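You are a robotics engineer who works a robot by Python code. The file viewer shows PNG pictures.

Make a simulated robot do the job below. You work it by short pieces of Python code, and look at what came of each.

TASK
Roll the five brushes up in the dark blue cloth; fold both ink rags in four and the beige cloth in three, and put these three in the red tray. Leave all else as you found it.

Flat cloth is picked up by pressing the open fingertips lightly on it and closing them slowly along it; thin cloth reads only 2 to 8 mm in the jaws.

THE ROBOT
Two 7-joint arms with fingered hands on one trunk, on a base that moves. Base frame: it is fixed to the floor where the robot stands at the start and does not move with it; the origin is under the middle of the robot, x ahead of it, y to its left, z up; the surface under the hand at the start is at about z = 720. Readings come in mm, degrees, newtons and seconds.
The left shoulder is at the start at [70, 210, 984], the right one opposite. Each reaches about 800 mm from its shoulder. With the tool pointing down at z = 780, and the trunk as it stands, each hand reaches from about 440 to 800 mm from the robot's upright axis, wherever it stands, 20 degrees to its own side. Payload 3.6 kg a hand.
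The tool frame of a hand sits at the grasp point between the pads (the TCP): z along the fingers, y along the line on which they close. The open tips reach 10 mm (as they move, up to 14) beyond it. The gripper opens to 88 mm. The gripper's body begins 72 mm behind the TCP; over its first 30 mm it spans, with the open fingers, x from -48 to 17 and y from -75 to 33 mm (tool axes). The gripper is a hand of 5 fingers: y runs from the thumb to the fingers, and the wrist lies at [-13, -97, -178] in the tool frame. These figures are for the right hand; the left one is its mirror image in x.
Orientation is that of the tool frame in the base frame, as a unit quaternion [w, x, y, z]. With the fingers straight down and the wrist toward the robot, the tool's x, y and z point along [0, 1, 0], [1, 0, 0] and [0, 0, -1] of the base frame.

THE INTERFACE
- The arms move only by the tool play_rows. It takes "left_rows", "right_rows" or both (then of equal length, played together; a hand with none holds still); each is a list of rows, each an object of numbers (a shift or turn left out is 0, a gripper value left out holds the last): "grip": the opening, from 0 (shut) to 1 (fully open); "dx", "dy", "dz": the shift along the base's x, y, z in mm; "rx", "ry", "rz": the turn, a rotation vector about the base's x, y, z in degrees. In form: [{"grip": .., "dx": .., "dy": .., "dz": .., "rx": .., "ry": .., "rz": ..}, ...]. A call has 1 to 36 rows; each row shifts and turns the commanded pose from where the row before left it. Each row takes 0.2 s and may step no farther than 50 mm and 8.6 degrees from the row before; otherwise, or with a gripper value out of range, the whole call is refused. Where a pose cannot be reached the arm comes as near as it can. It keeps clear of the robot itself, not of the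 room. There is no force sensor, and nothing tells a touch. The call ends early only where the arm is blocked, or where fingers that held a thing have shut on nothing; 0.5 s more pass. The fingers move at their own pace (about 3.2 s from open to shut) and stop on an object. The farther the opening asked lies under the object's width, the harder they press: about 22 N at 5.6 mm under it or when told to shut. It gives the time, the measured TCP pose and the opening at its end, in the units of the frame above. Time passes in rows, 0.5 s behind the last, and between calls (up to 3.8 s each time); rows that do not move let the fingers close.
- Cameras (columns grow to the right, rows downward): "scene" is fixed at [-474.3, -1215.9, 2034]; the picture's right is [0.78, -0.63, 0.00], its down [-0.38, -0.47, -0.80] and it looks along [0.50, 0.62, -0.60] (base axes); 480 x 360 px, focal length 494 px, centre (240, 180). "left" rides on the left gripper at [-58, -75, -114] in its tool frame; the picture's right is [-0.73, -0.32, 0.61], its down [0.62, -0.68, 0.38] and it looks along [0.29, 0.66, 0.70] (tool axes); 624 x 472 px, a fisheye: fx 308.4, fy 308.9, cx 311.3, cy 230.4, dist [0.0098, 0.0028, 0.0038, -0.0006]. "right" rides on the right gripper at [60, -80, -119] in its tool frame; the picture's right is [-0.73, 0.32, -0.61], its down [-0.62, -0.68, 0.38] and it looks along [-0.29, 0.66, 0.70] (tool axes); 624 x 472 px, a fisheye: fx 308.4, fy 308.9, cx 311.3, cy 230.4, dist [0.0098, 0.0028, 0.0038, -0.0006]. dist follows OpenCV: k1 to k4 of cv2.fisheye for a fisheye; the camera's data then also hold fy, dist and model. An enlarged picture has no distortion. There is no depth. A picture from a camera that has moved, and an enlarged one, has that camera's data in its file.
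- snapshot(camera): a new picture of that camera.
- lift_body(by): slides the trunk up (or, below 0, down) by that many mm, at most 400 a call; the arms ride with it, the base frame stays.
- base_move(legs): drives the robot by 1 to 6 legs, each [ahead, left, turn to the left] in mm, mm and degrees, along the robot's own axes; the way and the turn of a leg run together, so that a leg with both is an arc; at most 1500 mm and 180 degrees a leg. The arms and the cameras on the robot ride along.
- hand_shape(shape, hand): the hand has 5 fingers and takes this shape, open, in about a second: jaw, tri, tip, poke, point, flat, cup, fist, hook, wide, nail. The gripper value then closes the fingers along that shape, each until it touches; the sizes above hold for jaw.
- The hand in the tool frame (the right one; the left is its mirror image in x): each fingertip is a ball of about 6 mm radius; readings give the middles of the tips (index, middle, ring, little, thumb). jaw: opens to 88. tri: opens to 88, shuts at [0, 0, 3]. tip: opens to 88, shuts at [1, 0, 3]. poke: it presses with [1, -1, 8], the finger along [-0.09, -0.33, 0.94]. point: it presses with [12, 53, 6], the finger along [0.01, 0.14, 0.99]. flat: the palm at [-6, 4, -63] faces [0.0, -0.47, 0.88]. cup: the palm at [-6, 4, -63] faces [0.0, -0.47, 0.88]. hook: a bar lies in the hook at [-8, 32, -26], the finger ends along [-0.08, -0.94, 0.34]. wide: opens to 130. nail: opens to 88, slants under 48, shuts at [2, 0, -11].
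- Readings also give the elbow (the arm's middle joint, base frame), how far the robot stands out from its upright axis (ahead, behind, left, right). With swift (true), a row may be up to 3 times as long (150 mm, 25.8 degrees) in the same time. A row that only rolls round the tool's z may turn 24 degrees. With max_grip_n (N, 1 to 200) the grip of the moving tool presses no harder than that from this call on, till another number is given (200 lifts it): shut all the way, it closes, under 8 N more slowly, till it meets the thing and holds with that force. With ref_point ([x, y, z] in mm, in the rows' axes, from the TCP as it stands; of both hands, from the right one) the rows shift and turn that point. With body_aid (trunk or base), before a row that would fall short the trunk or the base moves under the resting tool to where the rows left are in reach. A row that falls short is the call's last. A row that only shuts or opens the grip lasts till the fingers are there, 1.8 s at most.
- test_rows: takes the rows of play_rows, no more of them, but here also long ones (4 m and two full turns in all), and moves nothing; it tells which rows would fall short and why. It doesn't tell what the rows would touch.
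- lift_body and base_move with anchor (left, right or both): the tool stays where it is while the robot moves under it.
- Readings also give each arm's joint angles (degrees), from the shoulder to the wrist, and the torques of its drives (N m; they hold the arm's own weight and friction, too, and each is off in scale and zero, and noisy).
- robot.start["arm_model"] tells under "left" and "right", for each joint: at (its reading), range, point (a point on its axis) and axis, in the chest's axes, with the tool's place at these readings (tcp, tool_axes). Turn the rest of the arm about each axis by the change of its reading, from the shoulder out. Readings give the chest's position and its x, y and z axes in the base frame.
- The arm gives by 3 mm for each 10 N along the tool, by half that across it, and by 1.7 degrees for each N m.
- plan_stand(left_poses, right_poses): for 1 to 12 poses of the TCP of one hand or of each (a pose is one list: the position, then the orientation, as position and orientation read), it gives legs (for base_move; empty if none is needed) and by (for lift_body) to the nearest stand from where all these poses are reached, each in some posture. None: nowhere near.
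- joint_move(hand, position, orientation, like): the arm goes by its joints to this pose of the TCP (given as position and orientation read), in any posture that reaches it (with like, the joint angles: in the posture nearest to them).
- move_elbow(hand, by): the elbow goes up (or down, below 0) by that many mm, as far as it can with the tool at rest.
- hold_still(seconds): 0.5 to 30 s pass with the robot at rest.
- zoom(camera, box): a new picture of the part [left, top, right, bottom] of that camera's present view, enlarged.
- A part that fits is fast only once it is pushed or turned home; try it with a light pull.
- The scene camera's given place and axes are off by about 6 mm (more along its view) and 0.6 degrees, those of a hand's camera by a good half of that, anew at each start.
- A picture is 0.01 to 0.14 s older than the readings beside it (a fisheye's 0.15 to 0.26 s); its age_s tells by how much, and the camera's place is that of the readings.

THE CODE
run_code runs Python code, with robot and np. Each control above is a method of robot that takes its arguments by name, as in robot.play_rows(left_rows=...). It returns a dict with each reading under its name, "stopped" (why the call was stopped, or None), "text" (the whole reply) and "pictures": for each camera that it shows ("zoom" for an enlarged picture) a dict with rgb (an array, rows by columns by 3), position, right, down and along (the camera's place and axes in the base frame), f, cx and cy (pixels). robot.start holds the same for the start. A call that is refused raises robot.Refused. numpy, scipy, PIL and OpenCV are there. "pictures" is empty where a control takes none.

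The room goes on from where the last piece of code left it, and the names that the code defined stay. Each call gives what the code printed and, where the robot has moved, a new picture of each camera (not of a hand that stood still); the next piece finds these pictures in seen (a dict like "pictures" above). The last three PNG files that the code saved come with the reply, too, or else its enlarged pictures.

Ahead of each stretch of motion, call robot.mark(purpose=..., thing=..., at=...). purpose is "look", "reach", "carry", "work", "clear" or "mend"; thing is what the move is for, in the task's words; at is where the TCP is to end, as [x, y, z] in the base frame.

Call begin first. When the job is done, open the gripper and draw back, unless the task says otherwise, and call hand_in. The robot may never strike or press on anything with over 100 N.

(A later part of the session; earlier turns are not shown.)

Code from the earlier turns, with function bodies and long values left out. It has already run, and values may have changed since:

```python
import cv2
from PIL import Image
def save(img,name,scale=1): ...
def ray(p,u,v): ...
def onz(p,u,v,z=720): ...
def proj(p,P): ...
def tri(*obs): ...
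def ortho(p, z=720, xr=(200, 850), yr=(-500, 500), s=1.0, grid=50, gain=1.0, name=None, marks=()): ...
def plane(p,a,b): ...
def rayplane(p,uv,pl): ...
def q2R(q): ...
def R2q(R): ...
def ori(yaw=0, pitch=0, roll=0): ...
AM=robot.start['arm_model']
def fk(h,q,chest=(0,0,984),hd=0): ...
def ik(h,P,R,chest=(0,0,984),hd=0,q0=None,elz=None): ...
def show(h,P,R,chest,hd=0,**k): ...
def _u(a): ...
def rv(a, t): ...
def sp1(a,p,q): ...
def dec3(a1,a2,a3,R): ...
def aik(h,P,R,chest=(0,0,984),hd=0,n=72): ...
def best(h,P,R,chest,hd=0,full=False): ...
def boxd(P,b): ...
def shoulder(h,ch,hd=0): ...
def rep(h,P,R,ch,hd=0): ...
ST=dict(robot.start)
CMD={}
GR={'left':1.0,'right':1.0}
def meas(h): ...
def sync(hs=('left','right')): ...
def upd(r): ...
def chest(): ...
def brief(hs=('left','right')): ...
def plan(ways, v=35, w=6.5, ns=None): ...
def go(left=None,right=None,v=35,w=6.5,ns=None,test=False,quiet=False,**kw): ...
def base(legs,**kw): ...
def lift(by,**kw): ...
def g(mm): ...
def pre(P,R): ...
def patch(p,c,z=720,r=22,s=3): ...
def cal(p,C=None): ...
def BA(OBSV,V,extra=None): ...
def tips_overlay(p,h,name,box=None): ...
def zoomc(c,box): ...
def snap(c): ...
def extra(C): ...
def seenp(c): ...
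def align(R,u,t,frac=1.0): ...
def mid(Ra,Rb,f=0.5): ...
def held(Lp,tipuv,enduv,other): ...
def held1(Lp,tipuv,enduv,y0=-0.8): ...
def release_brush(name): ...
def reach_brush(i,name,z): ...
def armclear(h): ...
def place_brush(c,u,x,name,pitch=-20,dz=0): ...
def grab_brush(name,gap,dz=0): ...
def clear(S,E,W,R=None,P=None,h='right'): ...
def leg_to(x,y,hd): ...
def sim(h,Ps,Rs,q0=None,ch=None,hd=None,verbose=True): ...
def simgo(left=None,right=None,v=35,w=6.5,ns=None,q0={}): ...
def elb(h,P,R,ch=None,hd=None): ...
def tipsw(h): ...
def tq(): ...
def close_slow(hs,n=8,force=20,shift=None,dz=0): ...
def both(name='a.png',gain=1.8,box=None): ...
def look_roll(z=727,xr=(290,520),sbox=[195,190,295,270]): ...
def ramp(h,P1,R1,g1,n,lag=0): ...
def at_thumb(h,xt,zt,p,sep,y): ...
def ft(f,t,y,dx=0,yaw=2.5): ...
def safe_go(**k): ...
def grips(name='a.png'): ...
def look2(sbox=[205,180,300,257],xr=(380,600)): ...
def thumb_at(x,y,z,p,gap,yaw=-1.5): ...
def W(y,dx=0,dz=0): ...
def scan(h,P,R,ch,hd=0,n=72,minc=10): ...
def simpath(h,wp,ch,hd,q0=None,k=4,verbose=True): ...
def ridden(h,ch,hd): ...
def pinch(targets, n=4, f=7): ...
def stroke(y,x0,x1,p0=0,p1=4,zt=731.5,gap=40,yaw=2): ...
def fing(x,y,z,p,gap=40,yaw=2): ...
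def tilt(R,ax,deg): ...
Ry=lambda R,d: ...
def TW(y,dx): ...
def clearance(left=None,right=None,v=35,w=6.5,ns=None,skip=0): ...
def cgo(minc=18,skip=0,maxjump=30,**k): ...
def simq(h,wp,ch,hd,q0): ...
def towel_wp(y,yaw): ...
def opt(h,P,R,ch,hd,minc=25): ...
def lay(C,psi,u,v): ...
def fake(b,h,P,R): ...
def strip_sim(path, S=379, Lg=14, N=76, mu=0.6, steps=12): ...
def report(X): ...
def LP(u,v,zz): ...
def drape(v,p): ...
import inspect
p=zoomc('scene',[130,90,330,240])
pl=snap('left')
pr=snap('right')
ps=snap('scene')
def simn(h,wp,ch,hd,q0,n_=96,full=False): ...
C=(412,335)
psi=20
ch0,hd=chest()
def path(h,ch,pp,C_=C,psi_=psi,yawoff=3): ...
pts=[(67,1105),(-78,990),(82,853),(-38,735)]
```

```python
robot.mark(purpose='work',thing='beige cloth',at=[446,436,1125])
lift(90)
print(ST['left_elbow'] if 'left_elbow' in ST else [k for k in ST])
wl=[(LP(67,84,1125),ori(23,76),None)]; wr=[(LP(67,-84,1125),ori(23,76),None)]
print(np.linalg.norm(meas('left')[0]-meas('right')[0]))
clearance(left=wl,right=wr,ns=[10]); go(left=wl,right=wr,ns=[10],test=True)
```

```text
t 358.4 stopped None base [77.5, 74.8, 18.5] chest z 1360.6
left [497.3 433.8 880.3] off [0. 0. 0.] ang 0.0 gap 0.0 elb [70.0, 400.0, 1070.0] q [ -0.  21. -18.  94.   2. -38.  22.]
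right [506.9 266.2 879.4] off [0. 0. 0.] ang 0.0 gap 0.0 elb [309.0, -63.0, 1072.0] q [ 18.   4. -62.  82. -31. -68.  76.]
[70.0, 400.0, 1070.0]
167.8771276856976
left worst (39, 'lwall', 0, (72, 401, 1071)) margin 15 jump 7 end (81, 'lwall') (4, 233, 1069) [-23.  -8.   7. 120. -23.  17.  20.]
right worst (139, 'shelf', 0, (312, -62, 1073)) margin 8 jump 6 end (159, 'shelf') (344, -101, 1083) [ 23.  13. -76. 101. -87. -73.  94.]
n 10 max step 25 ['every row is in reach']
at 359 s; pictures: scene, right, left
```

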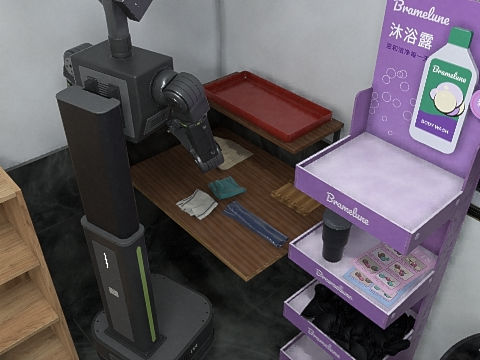

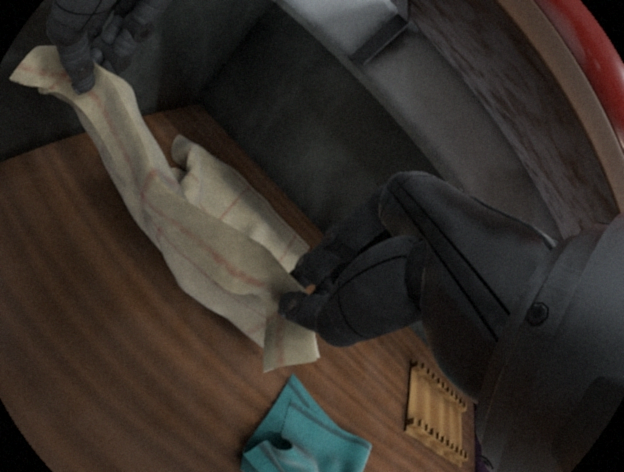

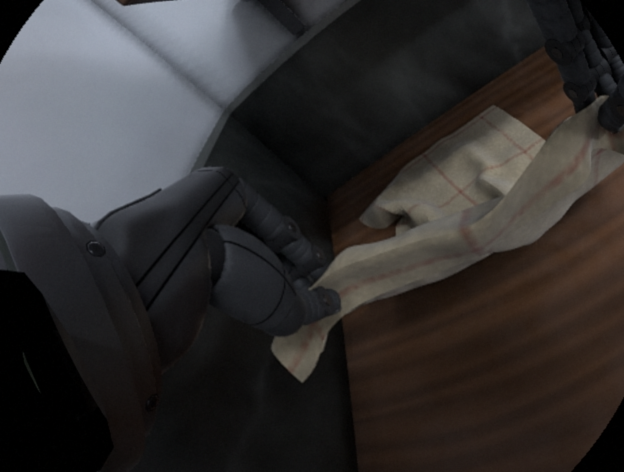

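```python
def staged(left=None,right=None,ns=None,cuts=(),ymax=418,**kw):
    ways={h:x for h,x in (('left',left),('right',right)) if x is not None}
    rows,poses,W=plan(ways,35,6.5,ns); n=len(next(iter(rows.values()))); b=[0]+list(cuts)+[n]
    for i,j in zip(b[:-1],b[1:]):
        r=robot.play_rows(**{h+'_rows':rr[i:j] for h,rr in rows.items()},**kw); upd(r)
        for h in ways: CMD[h]=(poses[h][0][j],poses[h][1][j]); GR[h]=rows[h][j-1]['grip']
        brief(tuple(ways))
        if r['stopped']: print(r['text']); sync(tuple(ways)); return False
        if j<n and ST['left_elbow'][1]>ymax: print('elbow out: paused'); return False
    return True
robot.mark(purpose='work',thing='beige cloth',at=LP(67,84,1125))
staged(left=wl,right=wr,ns=[10],cuts=(4,),max_grip_n=10)
```

```text
t 360.2 stopped None base [77.5, 74.8, 18.5] chest z 1360.3
left [477.1 435.1 978.6] off [0.2 0.1 0.4] ang 0.3 gap 0.0 elb [6.0, 338.0, 1063.0] q [-16.  12.  -6. 112. -16. -20.  26.]
right [505.9 270.9 978.1] off [ 0.3 -0.4  0.5] ang 0.1 gap 0.0 elb [308.0, -92.0, 1069.0] q [ 17.   9. -69.  95. -55. -71.  83.]
t 362.4 stopped None base [77.5, 74.8, 18.5] chest z 1360.3
left [ 446.   436.2 1125.7] off [-0.2 -0.6  0.7] ang 0.2 gap 0.0 elb [-5.0, 246.0, 1068.0] q [-23.  -5.   5. 121. -10.  16.   9.]
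right [ 503.9  278.7 1126.4] off [ 0.2 -0.3  1.4] ang 0.2 gap 0.0 elb [327.0, -103.0, 1076.0] q [ 20.  12. -73. 101. -90. -69.  94.]
at 363 s; pictures: scene, right, left
```

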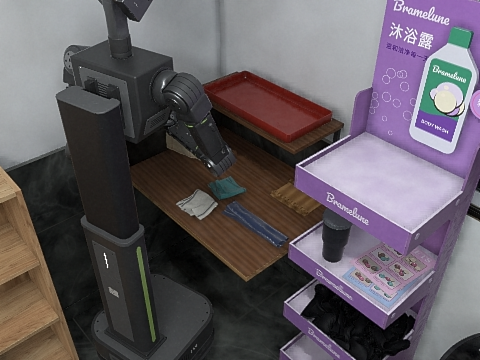

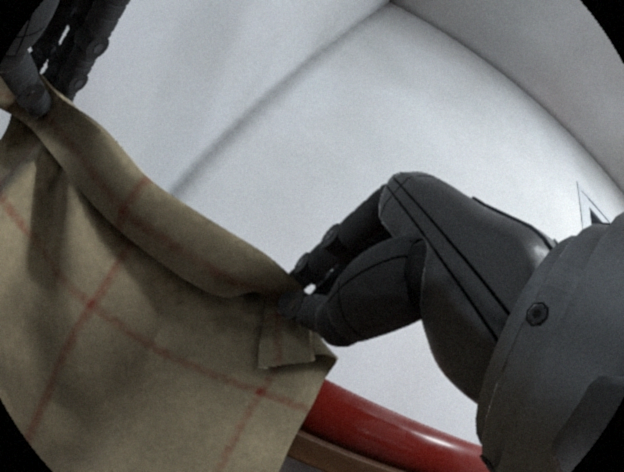

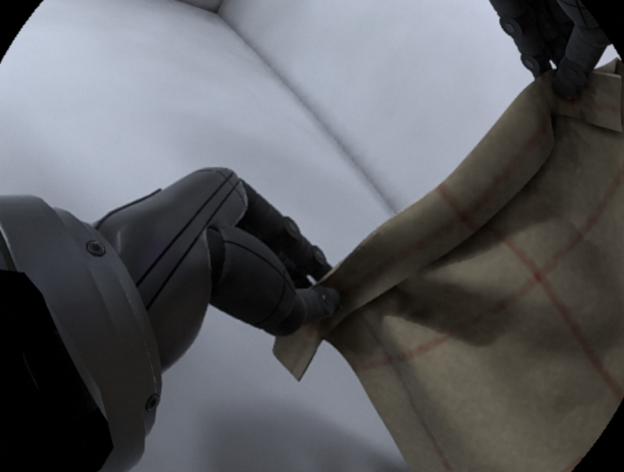

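```python
p=zoomc('scene',[140,100,240,175]); 
im=np.clip(p['rgb']*1.5,0,255).astype(np.uint8).copy()
for v in (-129,0,129):
    for z_ in (720,745):
        u_,v_=proj(p,np.array(LP(67,v,z_))); cv2.circle(im,(int(u_),int(v_)),2,(255,0,255) if z_==720 else (0,255,0),-1)
save(im,'a.png',2)
```

```text
at 364 s; pictures: a.png
```

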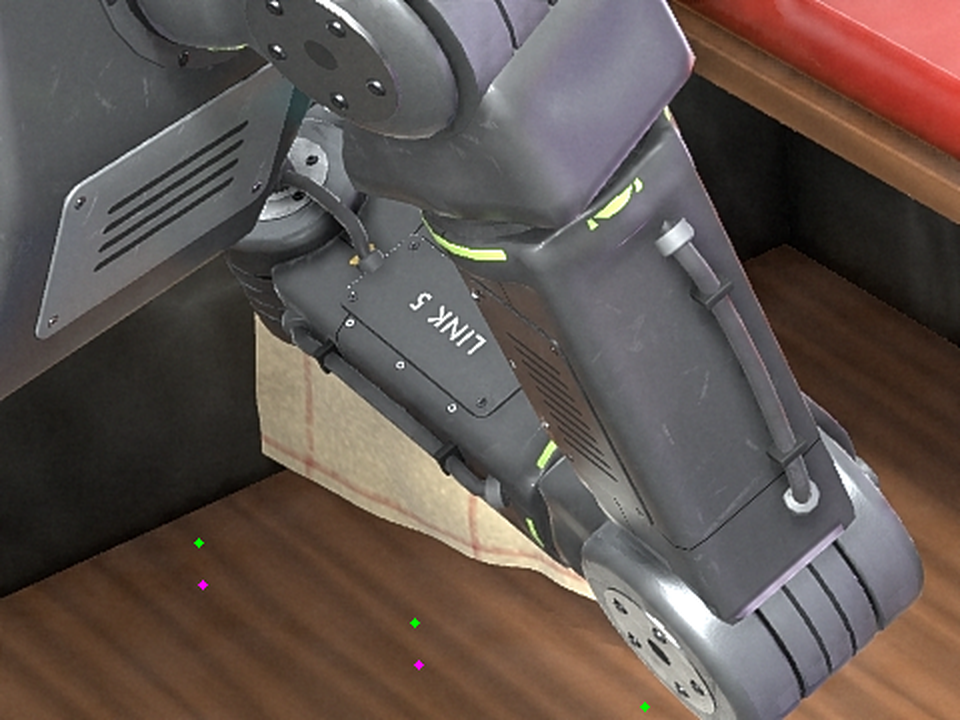

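```python
def onu(p,px,py,u):
    o,d=ray(p,px,py); n=np.array([np.cos(np.radians(psi)),np.sin(np.radians(psi)),0]); P0=np.array(LP(u,0,0))
    t=((P0-o)@n)/(d@n); X=o+t*d; v=(X-P0)@np.array([-n[1],n[0],0]); return round(v),round(X[2])
for u in (60,75,90,105):
    print(u,[onu(p,a/2,b/2,u) for a,b in ((262,452),(306,472),(476,558),(590,598))])
p2=zoomc('scene',[150,125,230,185]); save(np.clip(p2['rgb']*1.5,0,255),'a.png',2)
```

```text
60 [(77, 819), (52, 816), (-44, 802), (-107, 802)]
75 [(90, 806), (65, 803), (-32, 789), (-96, 789)]
90 [(103, 793), (77, 790), (-20, 776), (-85, 776)]
105 [(116, 780), (90, 778), (-8, 763), (-74, 763)]
at 364 s; pictures: a.png
```

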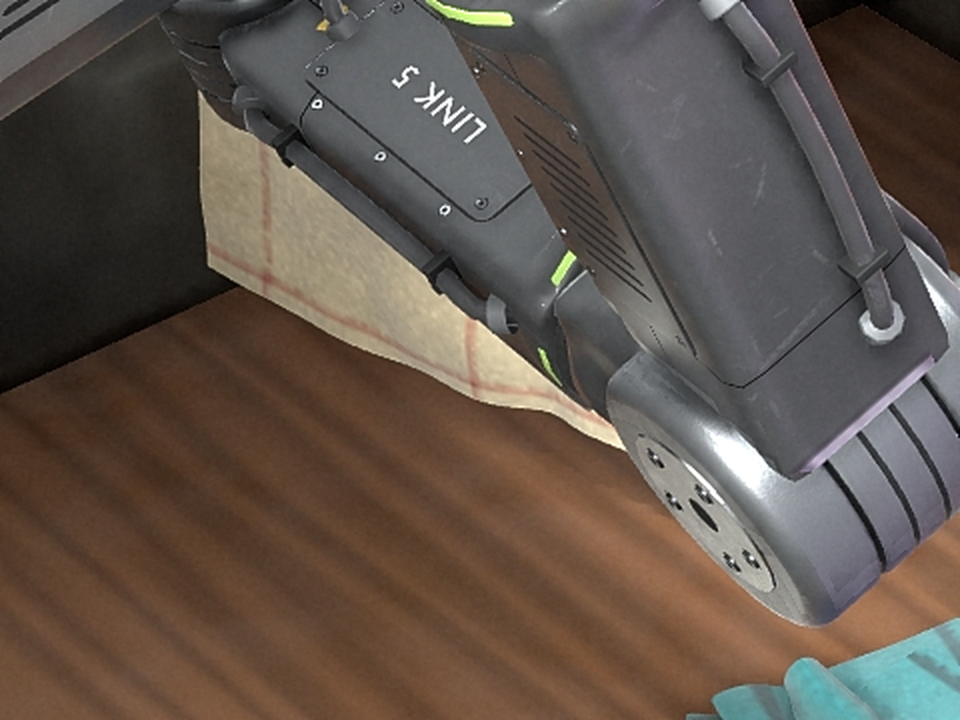

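```python
pl=snap('left'); pr=snap('right')
save(np.clip(pl['rgb']*2.0,0,255)[100:,280:],'a.png',2.5); save(np.clip(pr['rgb']*2.0,0,255)[50:,:380],'b.png',2.5)
def uv(X):
    c,s_=np.cos(np.radians(psi)),np.sin(np.radians(psi)); d=np.array(X[:2])-np.array(C); return np.array([d@[c,s_],d@[-s_,c],X[2]]).round(1)
for a,b in (((540,278),(88,308)),((466,213),(125,217))):
    r_=tri((pl,*a),(pr,*b)); print(r_, uv(r_[0] if isinstance(r_,tuple) else r_))
```

```text
(array([ 491.2,  361.2, 1064.6]), [8.5, 8.5]) [  83.4   -2.5 1064.6]
(array([ 476.3,  366.1, 1106.6]), [6.8, 6.8]) [  71.     7.2 1106.6]
at 364 s; pictures: a.png, b.png
```

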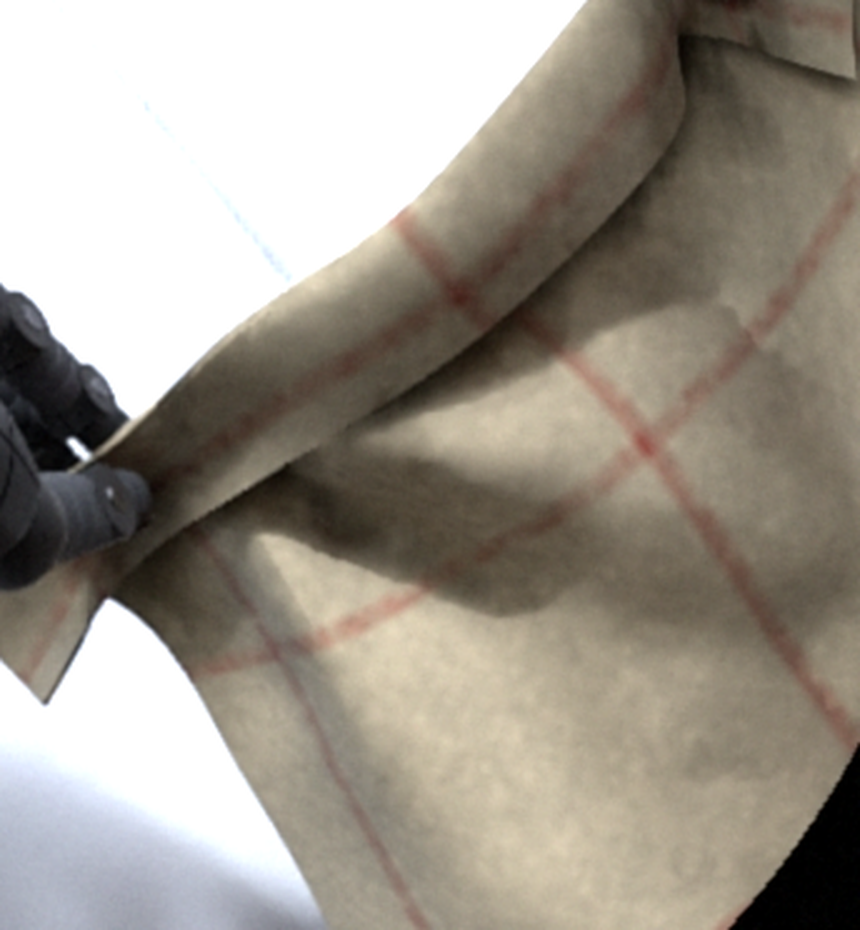

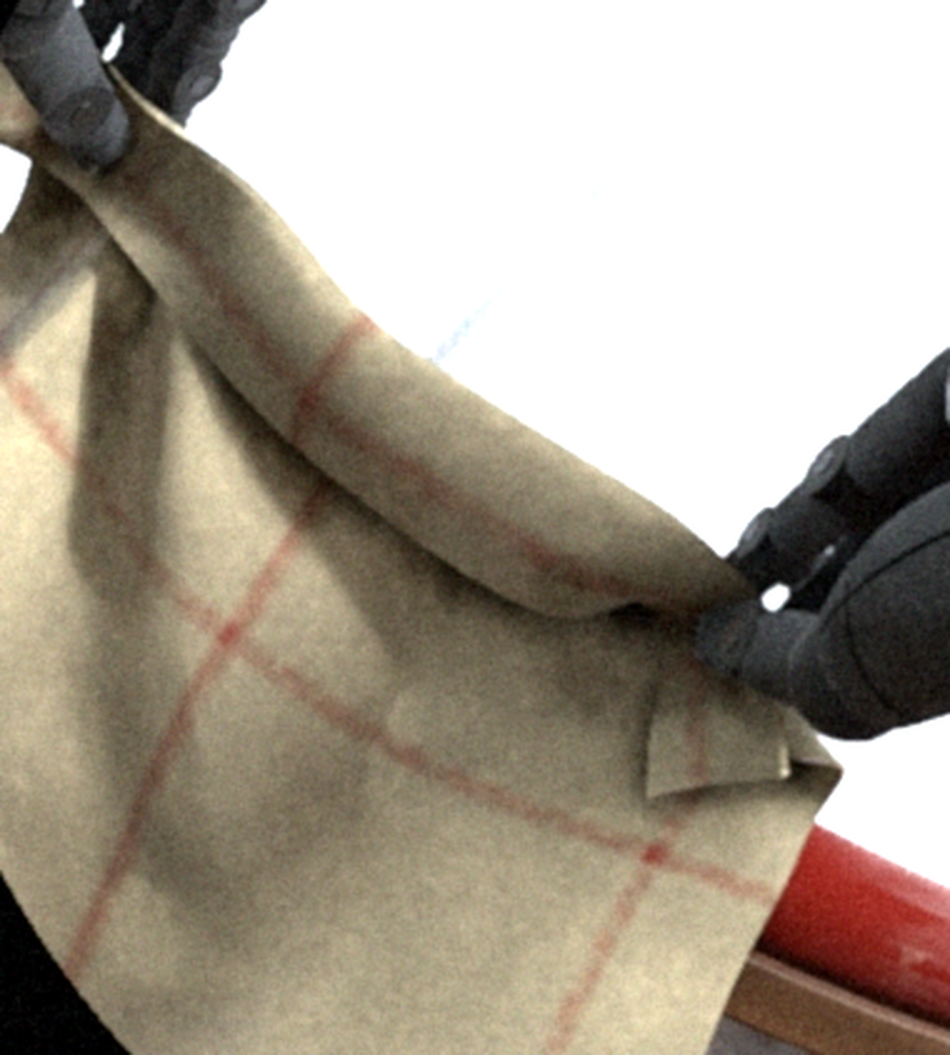

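```python
cl,cr,cp,cp2=cal(pl),cal(pr),cal(p),cal(p2)
for a,b in (((280+646/2.5,100+443/2.5),(228/2.5,50+634/2.5)),((280+459/2.5,100+294/2.5),(308/2.5,50+403/2.5)),((280+488/2.5,100+332/2.5),(298/2.5,50+450/2.5))):
    r_=tri((cl,*a),(cr,*b)); print(r_, uv(r_[0]))
for u in (60,75,90,105):
    print(u,[onu(cp2,a/2,b/2,u) for a,b in ((208,264),(267,292),(268,277),(476,384),(477,400),(620,450))])
```

```text
(array([ 487.3,  356.1, 1064.6]), [1.4, 1.4]) [  77.9   -6.  1064.6]
(array([ 471.4,  362.6, 1105.4]), [1.2, 1.2]) [  65.3    5.6 1105.4]
(array([ 485. ,  366.7, 1099.5]), [1.0, 1.0]) [  79.4    4.8 1099.5]
60 [(90, 796), (62, 793), (61, 800), (-34, 786), (-34, 779), (-98, 780)]
75 [(103, 783), (75, 780), (74, 787), (-22, 773), (-22, 766), (-87, 767)]
90 [(116, 770), (88, 767), (86, 774), (-10, 760), (-10, 752), (-76, 754)]
105 [(129, 757), (100, 754), (99, 761), (2, 747), (2, 739), (-64, 741)]
at 364 s; pictures: none, as the robot has not moved
```

```python
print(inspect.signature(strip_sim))
def both(pts,yaw=23):
    return ([(LP(u,84,z_),ori(yaw,p_),None) for u,z_,p_ in pts],[(LP(u,-84,z_),ori(yaw,p_),None) for u,z_,p_ in pts])
wl,wr=both([(64,1099,75),(20,1070,71),(-90,975,60)])
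ns=[3,4,10]
clearance(left=wl,right=wr,ns=ns); go(left=wl,right=wr,ns=ns,test=True)
wl2,wr2=both([(64,1099,75),(20,1070,71),(-90,975,60),(75,836,28),(-40,757,0),(-28,735,-5)])
ns2=[2,2,6,8,6,2]
clearance(left=wl2,right=wr2,ns=ns2); go(left=wl2,right=wr2,ns=ns2,test=True)
```

```text
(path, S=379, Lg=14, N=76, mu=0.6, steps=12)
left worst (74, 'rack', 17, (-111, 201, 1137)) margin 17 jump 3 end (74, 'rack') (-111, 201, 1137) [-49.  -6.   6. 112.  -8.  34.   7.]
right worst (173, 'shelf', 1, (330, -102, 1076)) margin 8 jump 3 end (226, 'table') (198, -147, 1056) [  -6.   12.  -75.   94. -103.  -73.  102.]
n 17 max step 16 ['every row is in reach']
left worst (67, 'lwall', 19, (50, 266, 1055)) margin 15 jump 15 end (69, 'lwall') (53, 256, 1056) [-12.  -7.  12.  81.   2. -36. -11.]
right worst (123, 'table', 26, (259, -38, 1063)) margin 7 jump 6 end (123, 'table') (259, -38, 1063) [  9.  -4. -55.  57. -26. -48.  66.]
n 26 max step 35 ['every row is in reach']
at 364 s; pictures: scene
```

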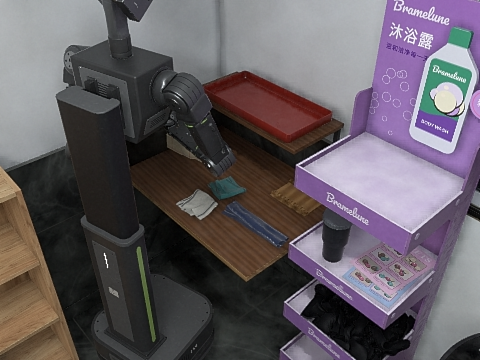

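```python
import time
t0=time.time()
for Lg in (14,20):
    try:
        X=strip_sim([(82,385),(79,372),(35,345),(-78,255),(83,116),(-40,37),(-28,15)],S=365,Lg=Lg,N=73)
        X=X[-1] if isinstance(X,list) else X
        print(Lg,report(X),X[-1].round(0),time.time()-t0)
    except Exception as e: print('err',e)
print(type(X),np.shape(X))
```

```text
14 edge 74 folds [(-55, 130), (54, 250), (-39, 350)] [-28.  15.] 4.908711194992065
20 edge 75 folds [(-52, 130), (51, 250), (-39, 350)] [-28.  15.] 9.754421710968018
<class 'numpy.ndarray'> (74, 2)
at 364 s; pictures: none, as the robot has not moved
```

```python
for pth in ([(82,385),(77,370),(33,338),(-88,245),(96,105),(-26,36),(-18,15)],
            [(82,385),(77,370),(33,338),(-88,245),(100,95),(-22,36),(-14,15)],
            [(82,385),(77,370),(33,338),(-85,240),(92,95),(-24,36),(-16,15)]):
    for k in (4,5,7):
        X=strip_sim(pth[:k],S=365,Lg=17,N=73); print(k,report(X),X[-1].round(0),'min u %.0f'%X[X[:,1]<30,0].min())
```

```text
Traceback (most recent call last):
  File "code182", line 5, in <module>
    X=strip_sim(pth[:k],S=365,Lg=17,N=73); print(k,report(X),X[-1].round(0),'min u %.0f'%X[X[:,1]<30,0].min())
                                                   ~~~~~~^^^
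  File "code163", line 33, in report
    du=np.sign(np.diff(X[:,0])); low=X[:-1,1]<40; t=[i for i in range(1,len(du)) if du[i]!=du[i-1] and low[i]]
                       ~^^^^^
TypeError: list indices must be integers or slices, not tuple
at 364 s; pictures: none, as the robot has not moved
```

```python
import PIL.ImageDraw as ID
img=Image.new('RGB',(900,900),'white'); d=ID.Draw(img)
for n_,pth in enumerate(([(82,385),(77,370),(33,338),(-88,245),(96,105),(-26,36),(-18,15)],
            [(82,385),(77,370),(33,338),(-88,245),(100,95),(-22,36),(-14,15)],
            [(82,385),(77,370),(33,338),(-85,240),(92,90),(-24,36),(-16,15)])):
    L=strip_sim(pth,S=365,Lg=17,N=73); print(len(L))
    for X,c in zip(L[-4:],('red','green','blue','black')):
        print('  ',report(X),X[-1].round(0),'min u %.0f'%X[X[:,1]<30,0].min())
        d.line([(450+2*a,290+300*n_-2*b) for a,b in X if b<140],fill=c)
img.save('a.png')
```

```text
6
   edge 76 folds [] [-88. 245.] min u -58
   edge 76 folds [(-56, 135)] [ 96. 105.] min u -56
   edge 76 folds [(-56, 135), (55, 260)] [-26.  36.] min u -56
   edge 76 folds [(-56, 135), (55, 260), (-27, 350)] [-18.  15.] min u -56
6
   edge 76 folds [] [-88. 245.] min u -58
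   edge 76 folds [(-58, 140)] [100.  95.] min u -58
   edge 76 folds [(-59, 140), (54, 260)] [-22.  36.] min u -59
   edge 76 folds [(-59, 140), (54, 260), (-24, 350)] [-14.  15.] min u -59
6
   edge 76 folds [] [-85. 240.] min u -65
   edge 77 folds [(-62, 145)] [92. 90.] min u -62
   edge 77 folds [(-62, 145), (49, 265)] [-24.  36.] min u -62
   edge 77 folds [(-62, 145), (49, 265), (-26, 350)] [-16.  15.] min u -62
at 364 s; pictures: a.png
```

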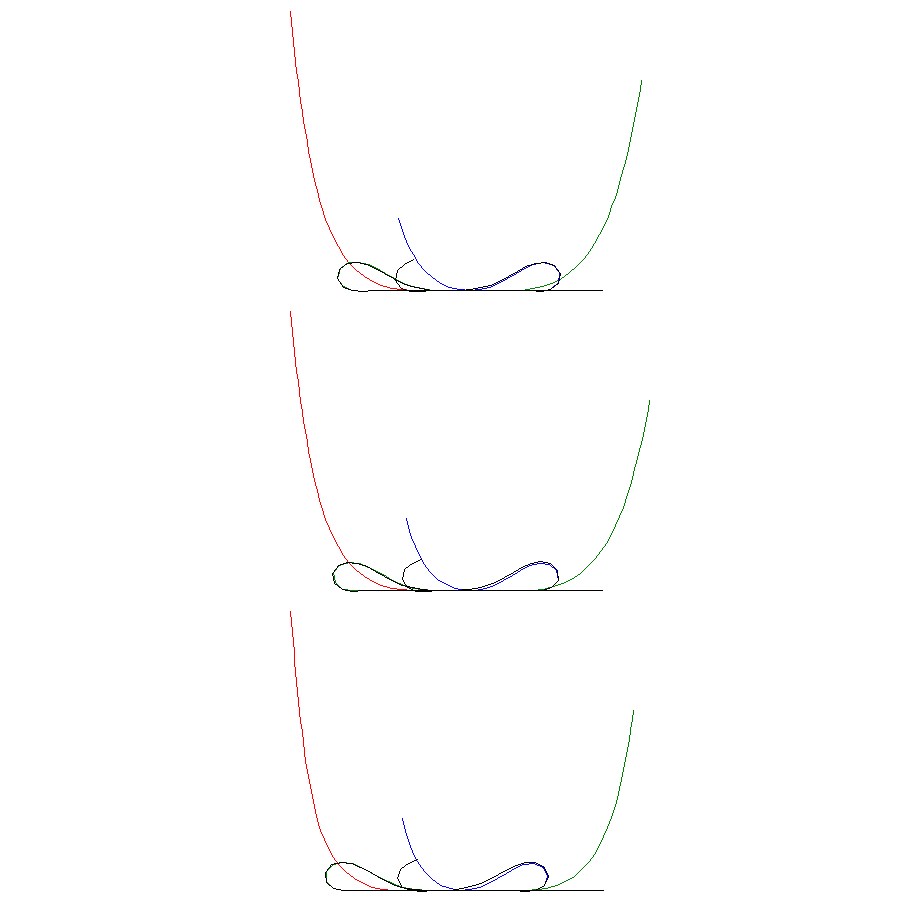

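```python
C=(412,329); psi=16
wl,wr=both([(66,1098,75),(19,1058,70),(-100,965,58)],yaw=19)
ns=[3,4,10]
res=clearance(left=wl,right=wr,ns=ns); r=go(left=wl,right=wr,ns=ns,test=True)
assert all(c>=30 and j<=30 for c,m,j in res.values()) and 'every row is in reach' in r['text']
robot.mark(purpose='work',thing='beige cloth',at=wl[-1][0])
safe_go(left=wl,right=wr,ns=ns,max_grip_n=10)
p=zoomc('scene',[140,120,260,210]); save(np.clip(p['rgb']*1.4,0,255),'a.png',2)
```

```text
left worst (68, 'rack', 17, (-117, 211, 1137)) margin 17 jump 3 end (68, 'rack') (-117, 211, 1137) [-49.  -4.   8. 111. -13.  34.  15.]
right worst (174, 'shelf', 0, (329, -102, 1076)) margin 8 jump 3 end (232, 'table') (159, -138, 1059) [ -13.    8.  -70.   91. -108.  -73.  103.]
n 17 max step 18 ['every row is in reach']
t 369.0 stopped None base [77.5, 74.8, 18.5] chest z 1360.5
left [292.6 381.4 966.3] off [-0.1 -0.8  1.3] ang 0.4 gap 0.0 elb [-126.0, 229.0, 1139.0] q [-49.  -1.   5. 112.  -4.  33.   7.]
right [338.4 219.7 966.5] off [-0.6 -1.   1.5] ang 0.5 gap 0.0 elb [149.0, -139.0, 1061.0] q [ -15.    8.  -68.   92. -111.  -71.  104.]
at 369 s; pictures: scene, right, left, a.png
```

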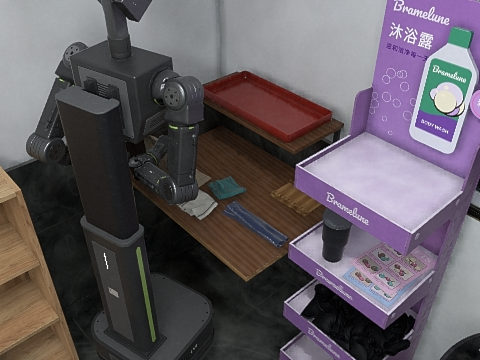

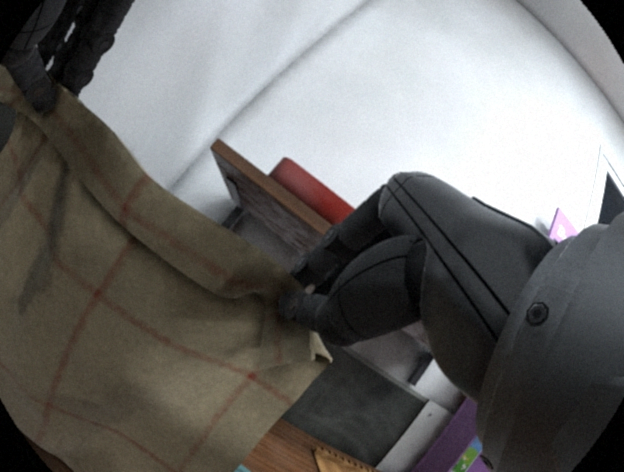

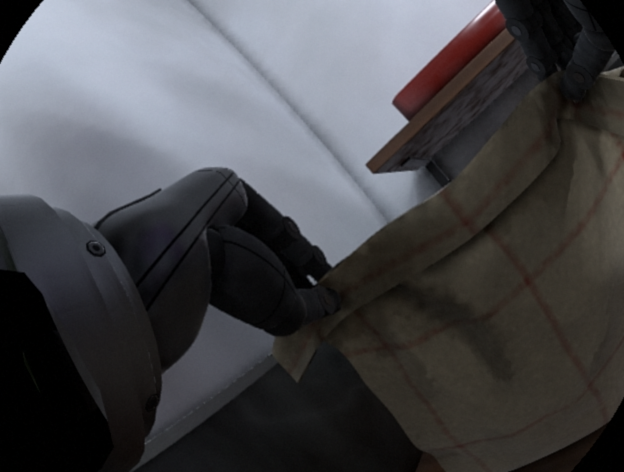

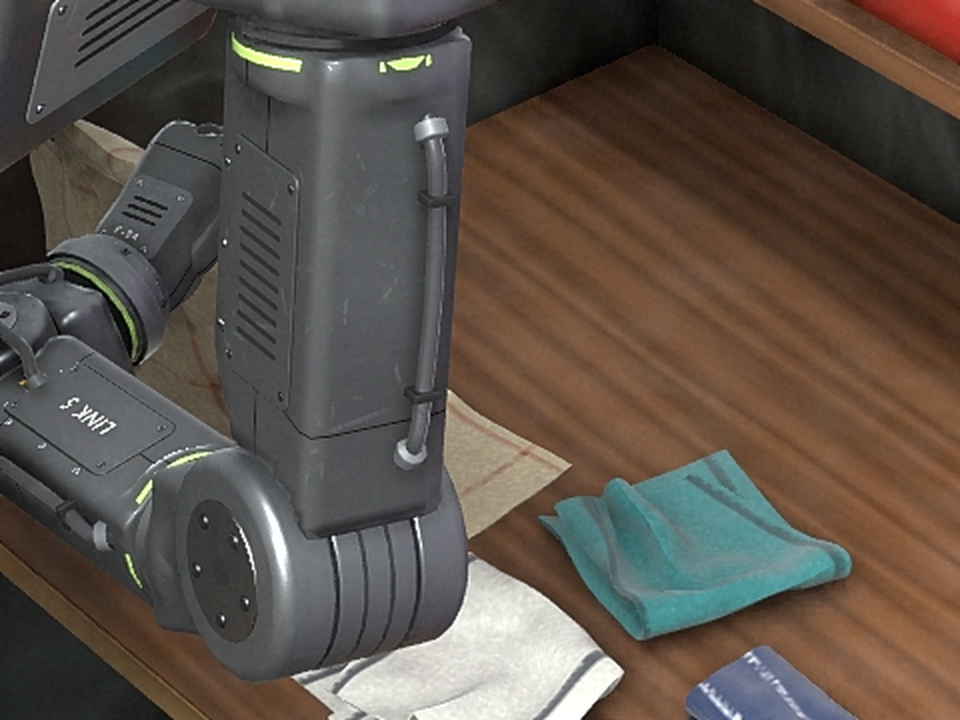

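```python
cp=cal(p)
for a,b in ((573,465),(450,390),(470,538),(524,453)):
    X=onz(cp,a/2,b/2,722); print(np.round(X),uv(X))
cl,cr=cal(snap('left')),cal(snap('right'))
for a,b in (((528,283),(97,293)),((593,405),(48,425))):
    r_=tri((cl,*a),(cr,*b)); print(r_, uv(r_[0]))
```

```text
[513. 208. 722.] [  64.1 -143.8  722. ]
[500. 308. 722.] [ 78.8 -44.8 722. ]
[432. 190. 722.] [ -19.  -138.9  722. ]
[499. 234. 722.] [  57.  -115.2  722. ]
(array([326.9, 300.9, 900.5]), [0.8, 0.8]) [-89.5  -3.6 900.5]
(array([390.5, 311.5, 739.6]), [1.1, 1.1]) [-25.5 -10.9 739.6]
at 369 s; pictures: none, as the robot has not moved
```

```python
wl,wr=both([(108,828,18)],yaw=19)
ns=[13]
res=clearance(left=wl,right=wr,ns=ns); r=go(left=wl,right=wr,ns=ns,test=True)
assert all(c>=30 and j<=35 for c,m,j in res.values()) and 'every row is in reach' in r['text']
robot.mark(purpose='work',thing='beige cloth',at=wl[-1][0])
safe_go(left=wl,right=wr,ns=ns,max_grip_n=10)
p=zoomc('scene',[140,120,260,210]); save(np.clip(p['rgb']*1.4,0,255),'a.png',2)
```

```text
left worst (60, 'rack', 0, (-125, 228, 1139)) margin 19 jump 15 end (61, 'lwall') (92, 295, 1053) [ -3.  -2.   5.  82.   7. -24. -10.]
right worst (128, 'shelf', 13, (276, -24, 1070)) margin 13 jump 6 end (128, 'shelf') (276, -24, 1070) [ 13.  -6. -45.  62. -50. -44.  74.]
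n 13 max step 19 ['every row is in reach']
t 372.6 stopped None base [77.5, 74.8, 18.5] chest z 1360.5
left [493.6 439.4 829.4] off [ 0.9 -0.1  1.4] ang 0.4 gap 0.0 elb [80.0, 325.0, 1054.0] q [ -3.   5.  -3.  82.  -2. -24.   8.]
right [539.  277.2 830.3] off [ 0.  -0.8  2.3] ang 0.3 gap 0.0 elb [300.0, -37.0, 1074.0] q [ 18.  -2. -56.  63. -43. -49.  80.]
at 373 s; pictures: scene, right, left, a.png
```

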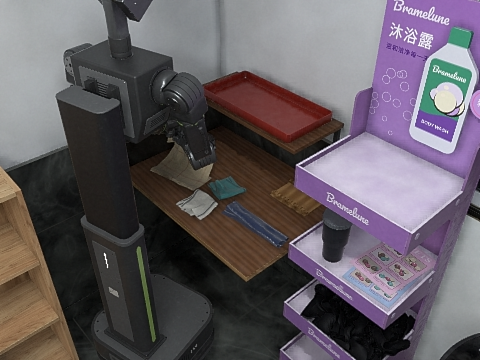

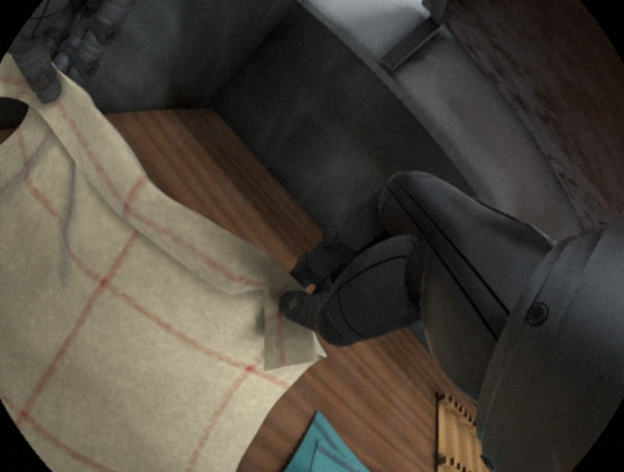

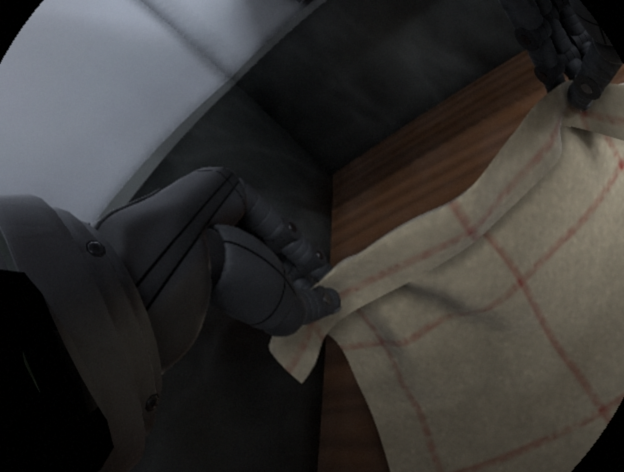

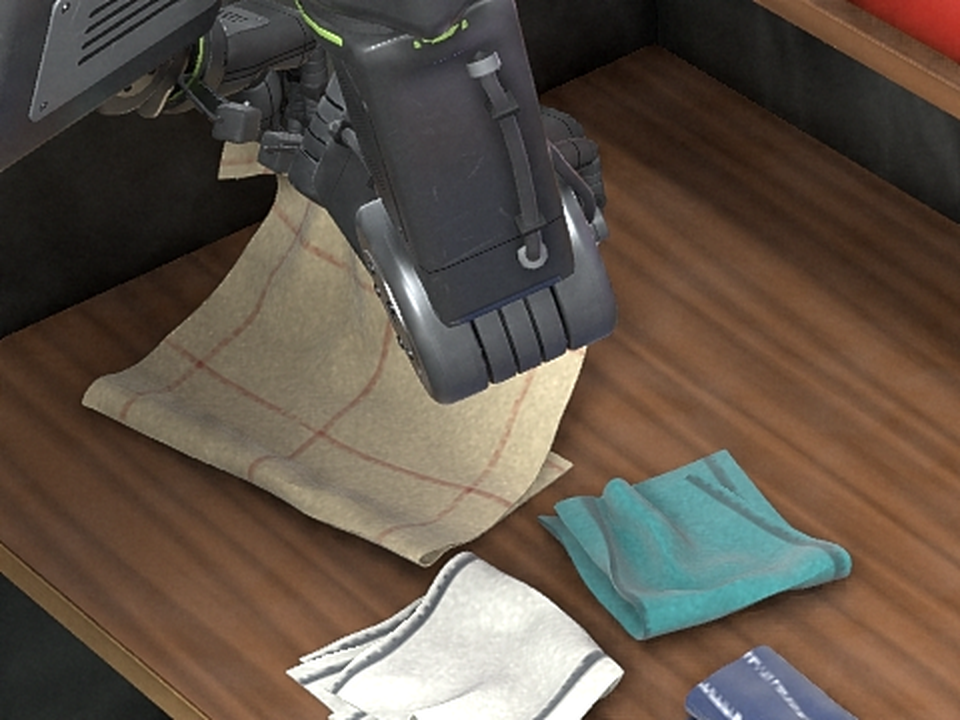

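```python
cp=cal(p)
for nm,a,b,z_ in (('foldL',84,402,725),('foldM',250,478,725),('foldR',422,564,725),('cornerR',573,465,722),('strL',200,364,724),('strM',322,432,724),('strR',472,492,724)):
    X=onz(cp,a/2,b/2,z_); print(nm,np.round(X),uv(X))
cl,cr=cal(snap('left')),cal(snap('right'))
for a,b in (((522,282),(105,283)),((603,410),(23,415))):
    r_=tri((cl,*a),(cr,*b)); print(r_, uv(r_[0]))
for pth in ([(82,385),(77,370),(33,338),(-88,245),(112,110),(-16,38),(-12,16)],[(82,385),(77,370),(33,338),(-88,245),(112,110),(60,62),(-16,34),(-14,16)],[(82,385),(77,370),(33,338),(-88,245),(112,110),(70,65),(-8,36),(-8,16)]):
    L=strip_sim(pth,S=365,Lg=17,N=73); print([report(X) for X in L[-3:]])
```

```text
foldL [331. 421. 725.] [-52.2 110.9 725. ]
foldM [366. 305. 725.] [-50.7 -10.9 725. ]
foldR [397. 185. 725.] [ -54.  -134.8  725. ]
cornerR [513. 208. 722.] [  64.1 -143.8  722. ]
strL [402. 414. 724.] [ 13.6  84.  724. ]
strM [421. 317. 724.] [  4.9 -14.2 724. ]
strR [455. 221. 724.] [  11.  -115.9  724. ]
(array([492.9, 346.8, 767. ]), [0.6, 0.6]) [ 82.7  -5.2 767. ]
(array([419.8, 321.2, 723.4]), [0.9, 0.9]) [  5.3  -9.6 723.4]
['edge 76 folds [(-50, 130)]', 'edge 76 folds [(-50, 130), (65, 255)]', 'edge 76 folds [(-50, 130), (65, 255), (-19, 350)]']
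['edge 76 folds [(-50, 130), (103, 295)]', 'edge 76 folds [(-50, 130), (67, 260)]', 'edge 76 folds [(-50, 130), (67, 260), (-18, 355)]']
['edge 76 folds [(-50, 130), (106, 300)]', 'edge 76 folds [(-50, 130), (70, 260)]', 'edge 76 folds [(-50, 130), (70, 260), (-13, 355)]']
at 373 s; pictures: none, as the robot has not moved
```

```python
def both(pts,yaw=19,dv=0):
    return ([(LP(u,84+dv,z_),ori(yaw,p_),None) for u,z_,p_ in pts],[(LP(u,-84+dv,z_),ori(yaw,p_),None) for u,z_,p_ in pts])
wl,wr=both([(72,786,8),(-12,760,-6)],dv=-4)
ns=[5,7]
res=clearance(left=wl,right=wr,ns=ns); r=go(left=wl,right=wr,ns=ns,test=True)
assert all(c>=30 and j<=35 for c,m,j in res.values()) and 'every row is in reach' in r['text']
robot.mark(purpose='work',thing='beige cloth',at=wl[-1][0])
safe_go(left=wl,right=wr,ns=ns,max_grip_n=10)
p=zoomc('scene',[140,140,220,200]); save(np.clip(p['rgb']*1.4,0,255),'a.png',2)
```

```text
left worst (60, 'lwall', 0, (81, 325, 1054)) margin 27 jump 2 end (64, 'lwall') (40, 312, 1055) [-11.   5.  -3.  85.   3. -43.   4.]
right worst (128, 'shelf', 0, (303, -35, 1075)) margin 20 jump 2 end (149, 'table') (266, -50, 1062) [ 10.  -2. -55.  65. -22. -56.  65.]
n 12 max step 15 ['every row is in reach']
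t 376.1 stopped None base [77.5, 74.8, 18.5] chest z 1360.2
left [379.1 401.8 761.3] off [ 0.7 -0.8  1.3] ang 0.5 gap 0.0 elb [31.0, 353.0, 1061.0] q [-10.  14. -13.  86.   1. -43.  19.]
right [425.  240.5 761.8] off [ 0.3 -0.6  1.8] ang 0.4 gap 0.0 elb [273.0, -54.0, 1063.0] q [ 12.  -0. -59.  66. -20. -58.  68.]
at 376 s; pictures: scene, right, left, a.png
```

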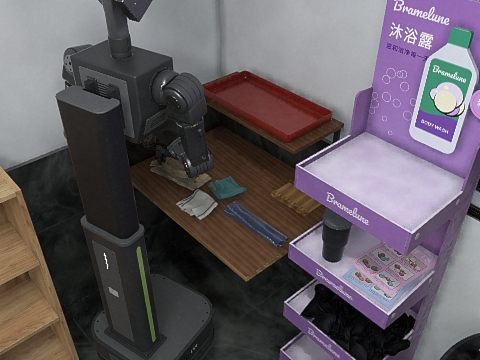

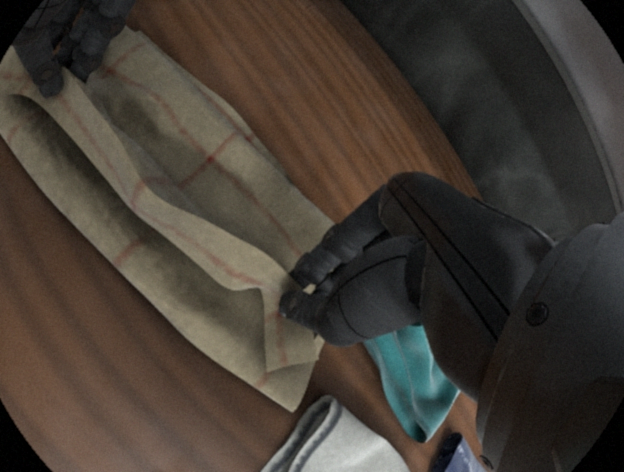

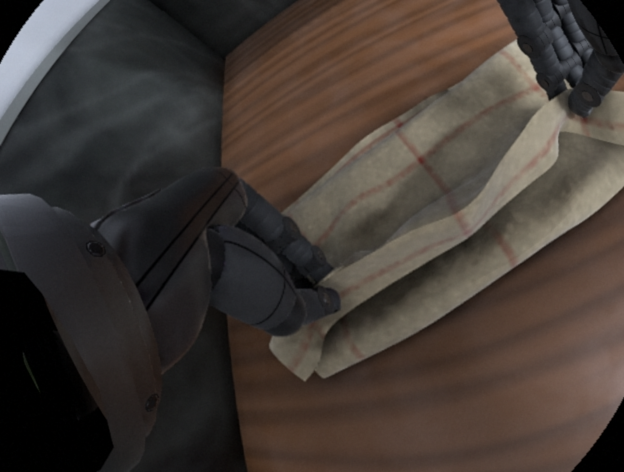

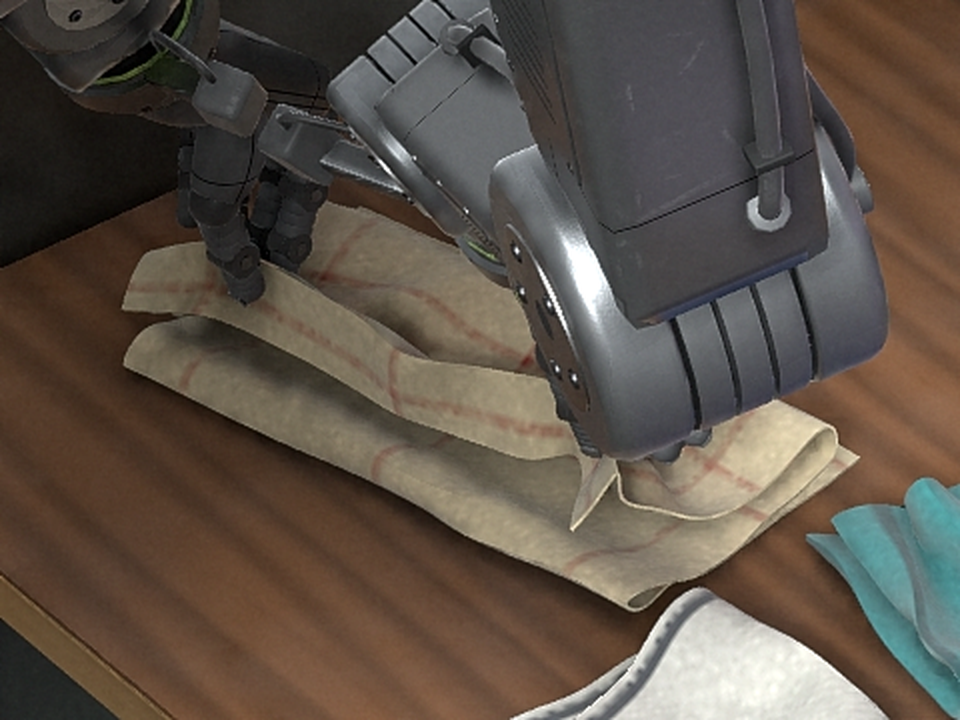

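```python
cp=cal(p); cl,cr=cal(snap('left')),cal(snap('right'))
for nm,a,b in (('str2',(420,159),(210,159)),('fold2',(397,121),(249,137)),('hemstripe',(467,229),(135,199)),('hemedge',(470,236),(132,209)),('fold1',(514,264),(115,266))):
    r_=tri((cl,*a),(cr,*b)); print(nm,r_, uv(r_[0]))
for nm,a,b,z_ in (('f2R',836,436,730),('cornerR',860,458,722),('f2L',362,207,730),('f1L',123,364,725),('f1R',640,610,723)):
    X=onz(cp,a/2,b/2,z_); print(nm,np.round(X),uv(X))
print(tipsw('left'),tipsw('right'))
```

```text
str2 (array([450.3, 333.3, 723.9]), [0.9, 0.9]) [ 38.   -6.4 723.9]
fold2 (array([489.4, 337.8, 722.9]), [1.4, 1.4]) [ 76.8 -12.9 722.9]
hemstripe (array([385.6, 322.1, 750. ]), [0.0, 0.0]) [-27.2   0.7 750. ]
hemedge (array([385. , 321.8, 739.5]), [0.2, 0.2]) [-27.9   0.5 739.5]
fold1 (array([365.1, 304. , 728.9]), [0.9, 0.9]) [-52.  -11.1 728.9]
f2R [508. 216. 730.] [  61.2 -135.6  730. ]
cornerR [513. 208. 722.] [  64.  -144.2  722. ]
f2L [451. 447. 730.] [ 70.1 102.7 730. ]
f1L [330. 421. 725.] [-53.3 111.4 725. ]
f1R [399. 183. 723.] [ -52.4 -136.6  723. ]
[[381.2 397.4 758.8]
 [375.2 410.  757.4]
 [369.  422.1 761. ]
 [368.5 436.1 772. ]
 [368.5 396.8 760.4]] [[427.4 245.3 757.6]
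 [426.  229.6 759.5]
 [431.8 218.3 762.8]
 [438.2 207.4 771.9]
 [416.9 239.  760.8]]
at 376 s; pictures: none, as the robot has not moved
```

```python
wl,wr=both([(-28,757,-10),(-20,742,-6)],dv=-7)
robot.mark(purpose='work',thing='beige cloth',at=wl[-1][0])
cgo(left=wl,right=wr,ns=[3,3],max_grip_n=10)
p=zoomc('scene',[140,140,220,200]); save(np.clip(p['rgb']*1.4,0,255),'a.png',2)
```

```text
left worst (64, 'lwall', 0, (34, 354, 1061)) margin 34 jump 3 end (69, 'lwall') (35, 345, 1059) [-10.  12. -13.  82.   1. -39.  17.]
right worst (131, 'table', 6, (276, -51, 1064)) margin 22 jump 3 end (131, 'table') (276, -51, 1064) [ 12.  -1. -61.  61. -21. -54.  72.]
t 377.8 stopped None base [77.5, 74.8, 18.5] chest z 1360.2
left [371.8 396.7 743.5] off [ 0.2 -0.8  1.5] ang 0.3 gap 0.0 elb [32.0, 347.0, 1060.0] q [-10.  13. -13.  82.   0. -40.  19.]
right [418.1 236.1 744.1] off [0.2 0.1 2.1] ang 0.2 gap 0.0 elb [268.0, -52.0, 1062.0] q [ 11.  -1. -59.  62. -22. -54.  70.]
at 378 s; pictures: scene, right, left, a.png
```

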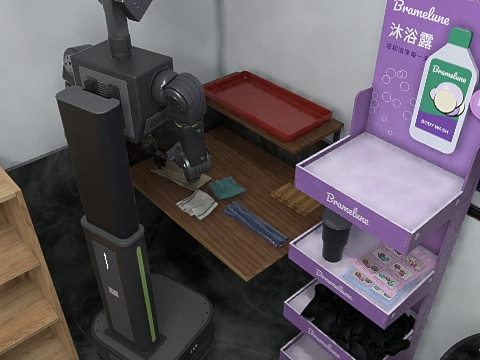

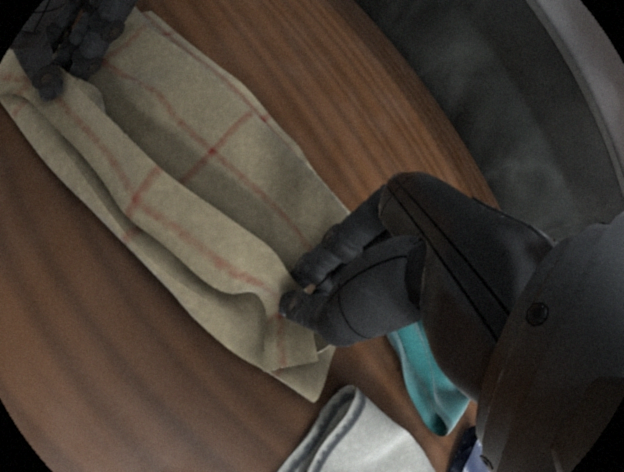

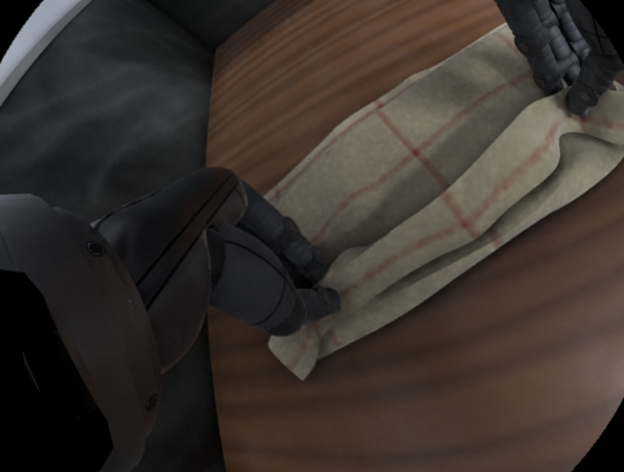

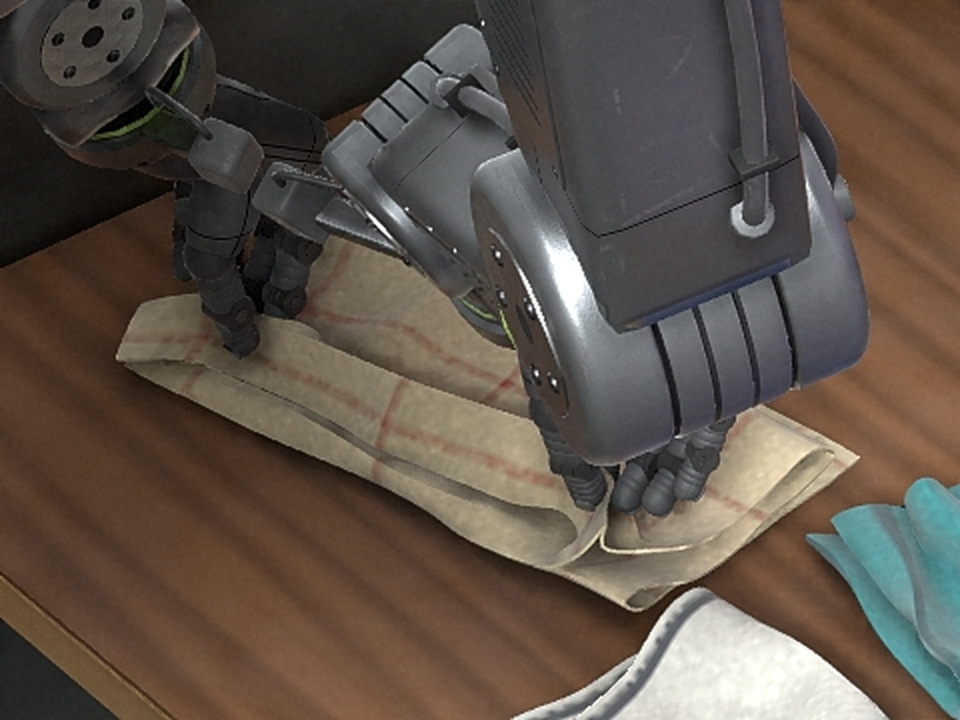

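```python
robot.mark(purpose='clear',thing='beige cloth',at=LP(-22,77,742))
wl,wr=both([(-23,740,-5)],dv=-7)
go(left=wl,right=wr,ns=[1],quiet=True)
r=robot.play_rows(left_rows=[dict(grip=g(58))],right_rows=[dict(grip=g(58))]); upd(r); GR['left']=GR['right']=g(58); brief()
p=zoomc('scene',[140,140,220,200]); save(np.clip(p['rgb']*1.4,0,255),'a.png',2)
```

```text
t 380.1 stopped None base [77.5, 74.8, 18.5] chest z 1360.2
left [368.8 396.2 741.5] off [ 0.1 -0.5  1.5] ang 0.5 gap 58.0 elb [28.0, 344.0, 1060.0] q [-11.  13. -13.  82.  -1. -38.  20.]
right [415.7 235.  741.6] off [ 0.7 -0.2  1.6] ang 0.4 gap 56.4 elb [265.0, -53.0, 1062.0] q [ 10.  -1. -59.  62. -24. -54.  72.]
at 380 s; pictures: scene, right, left, a.png
```

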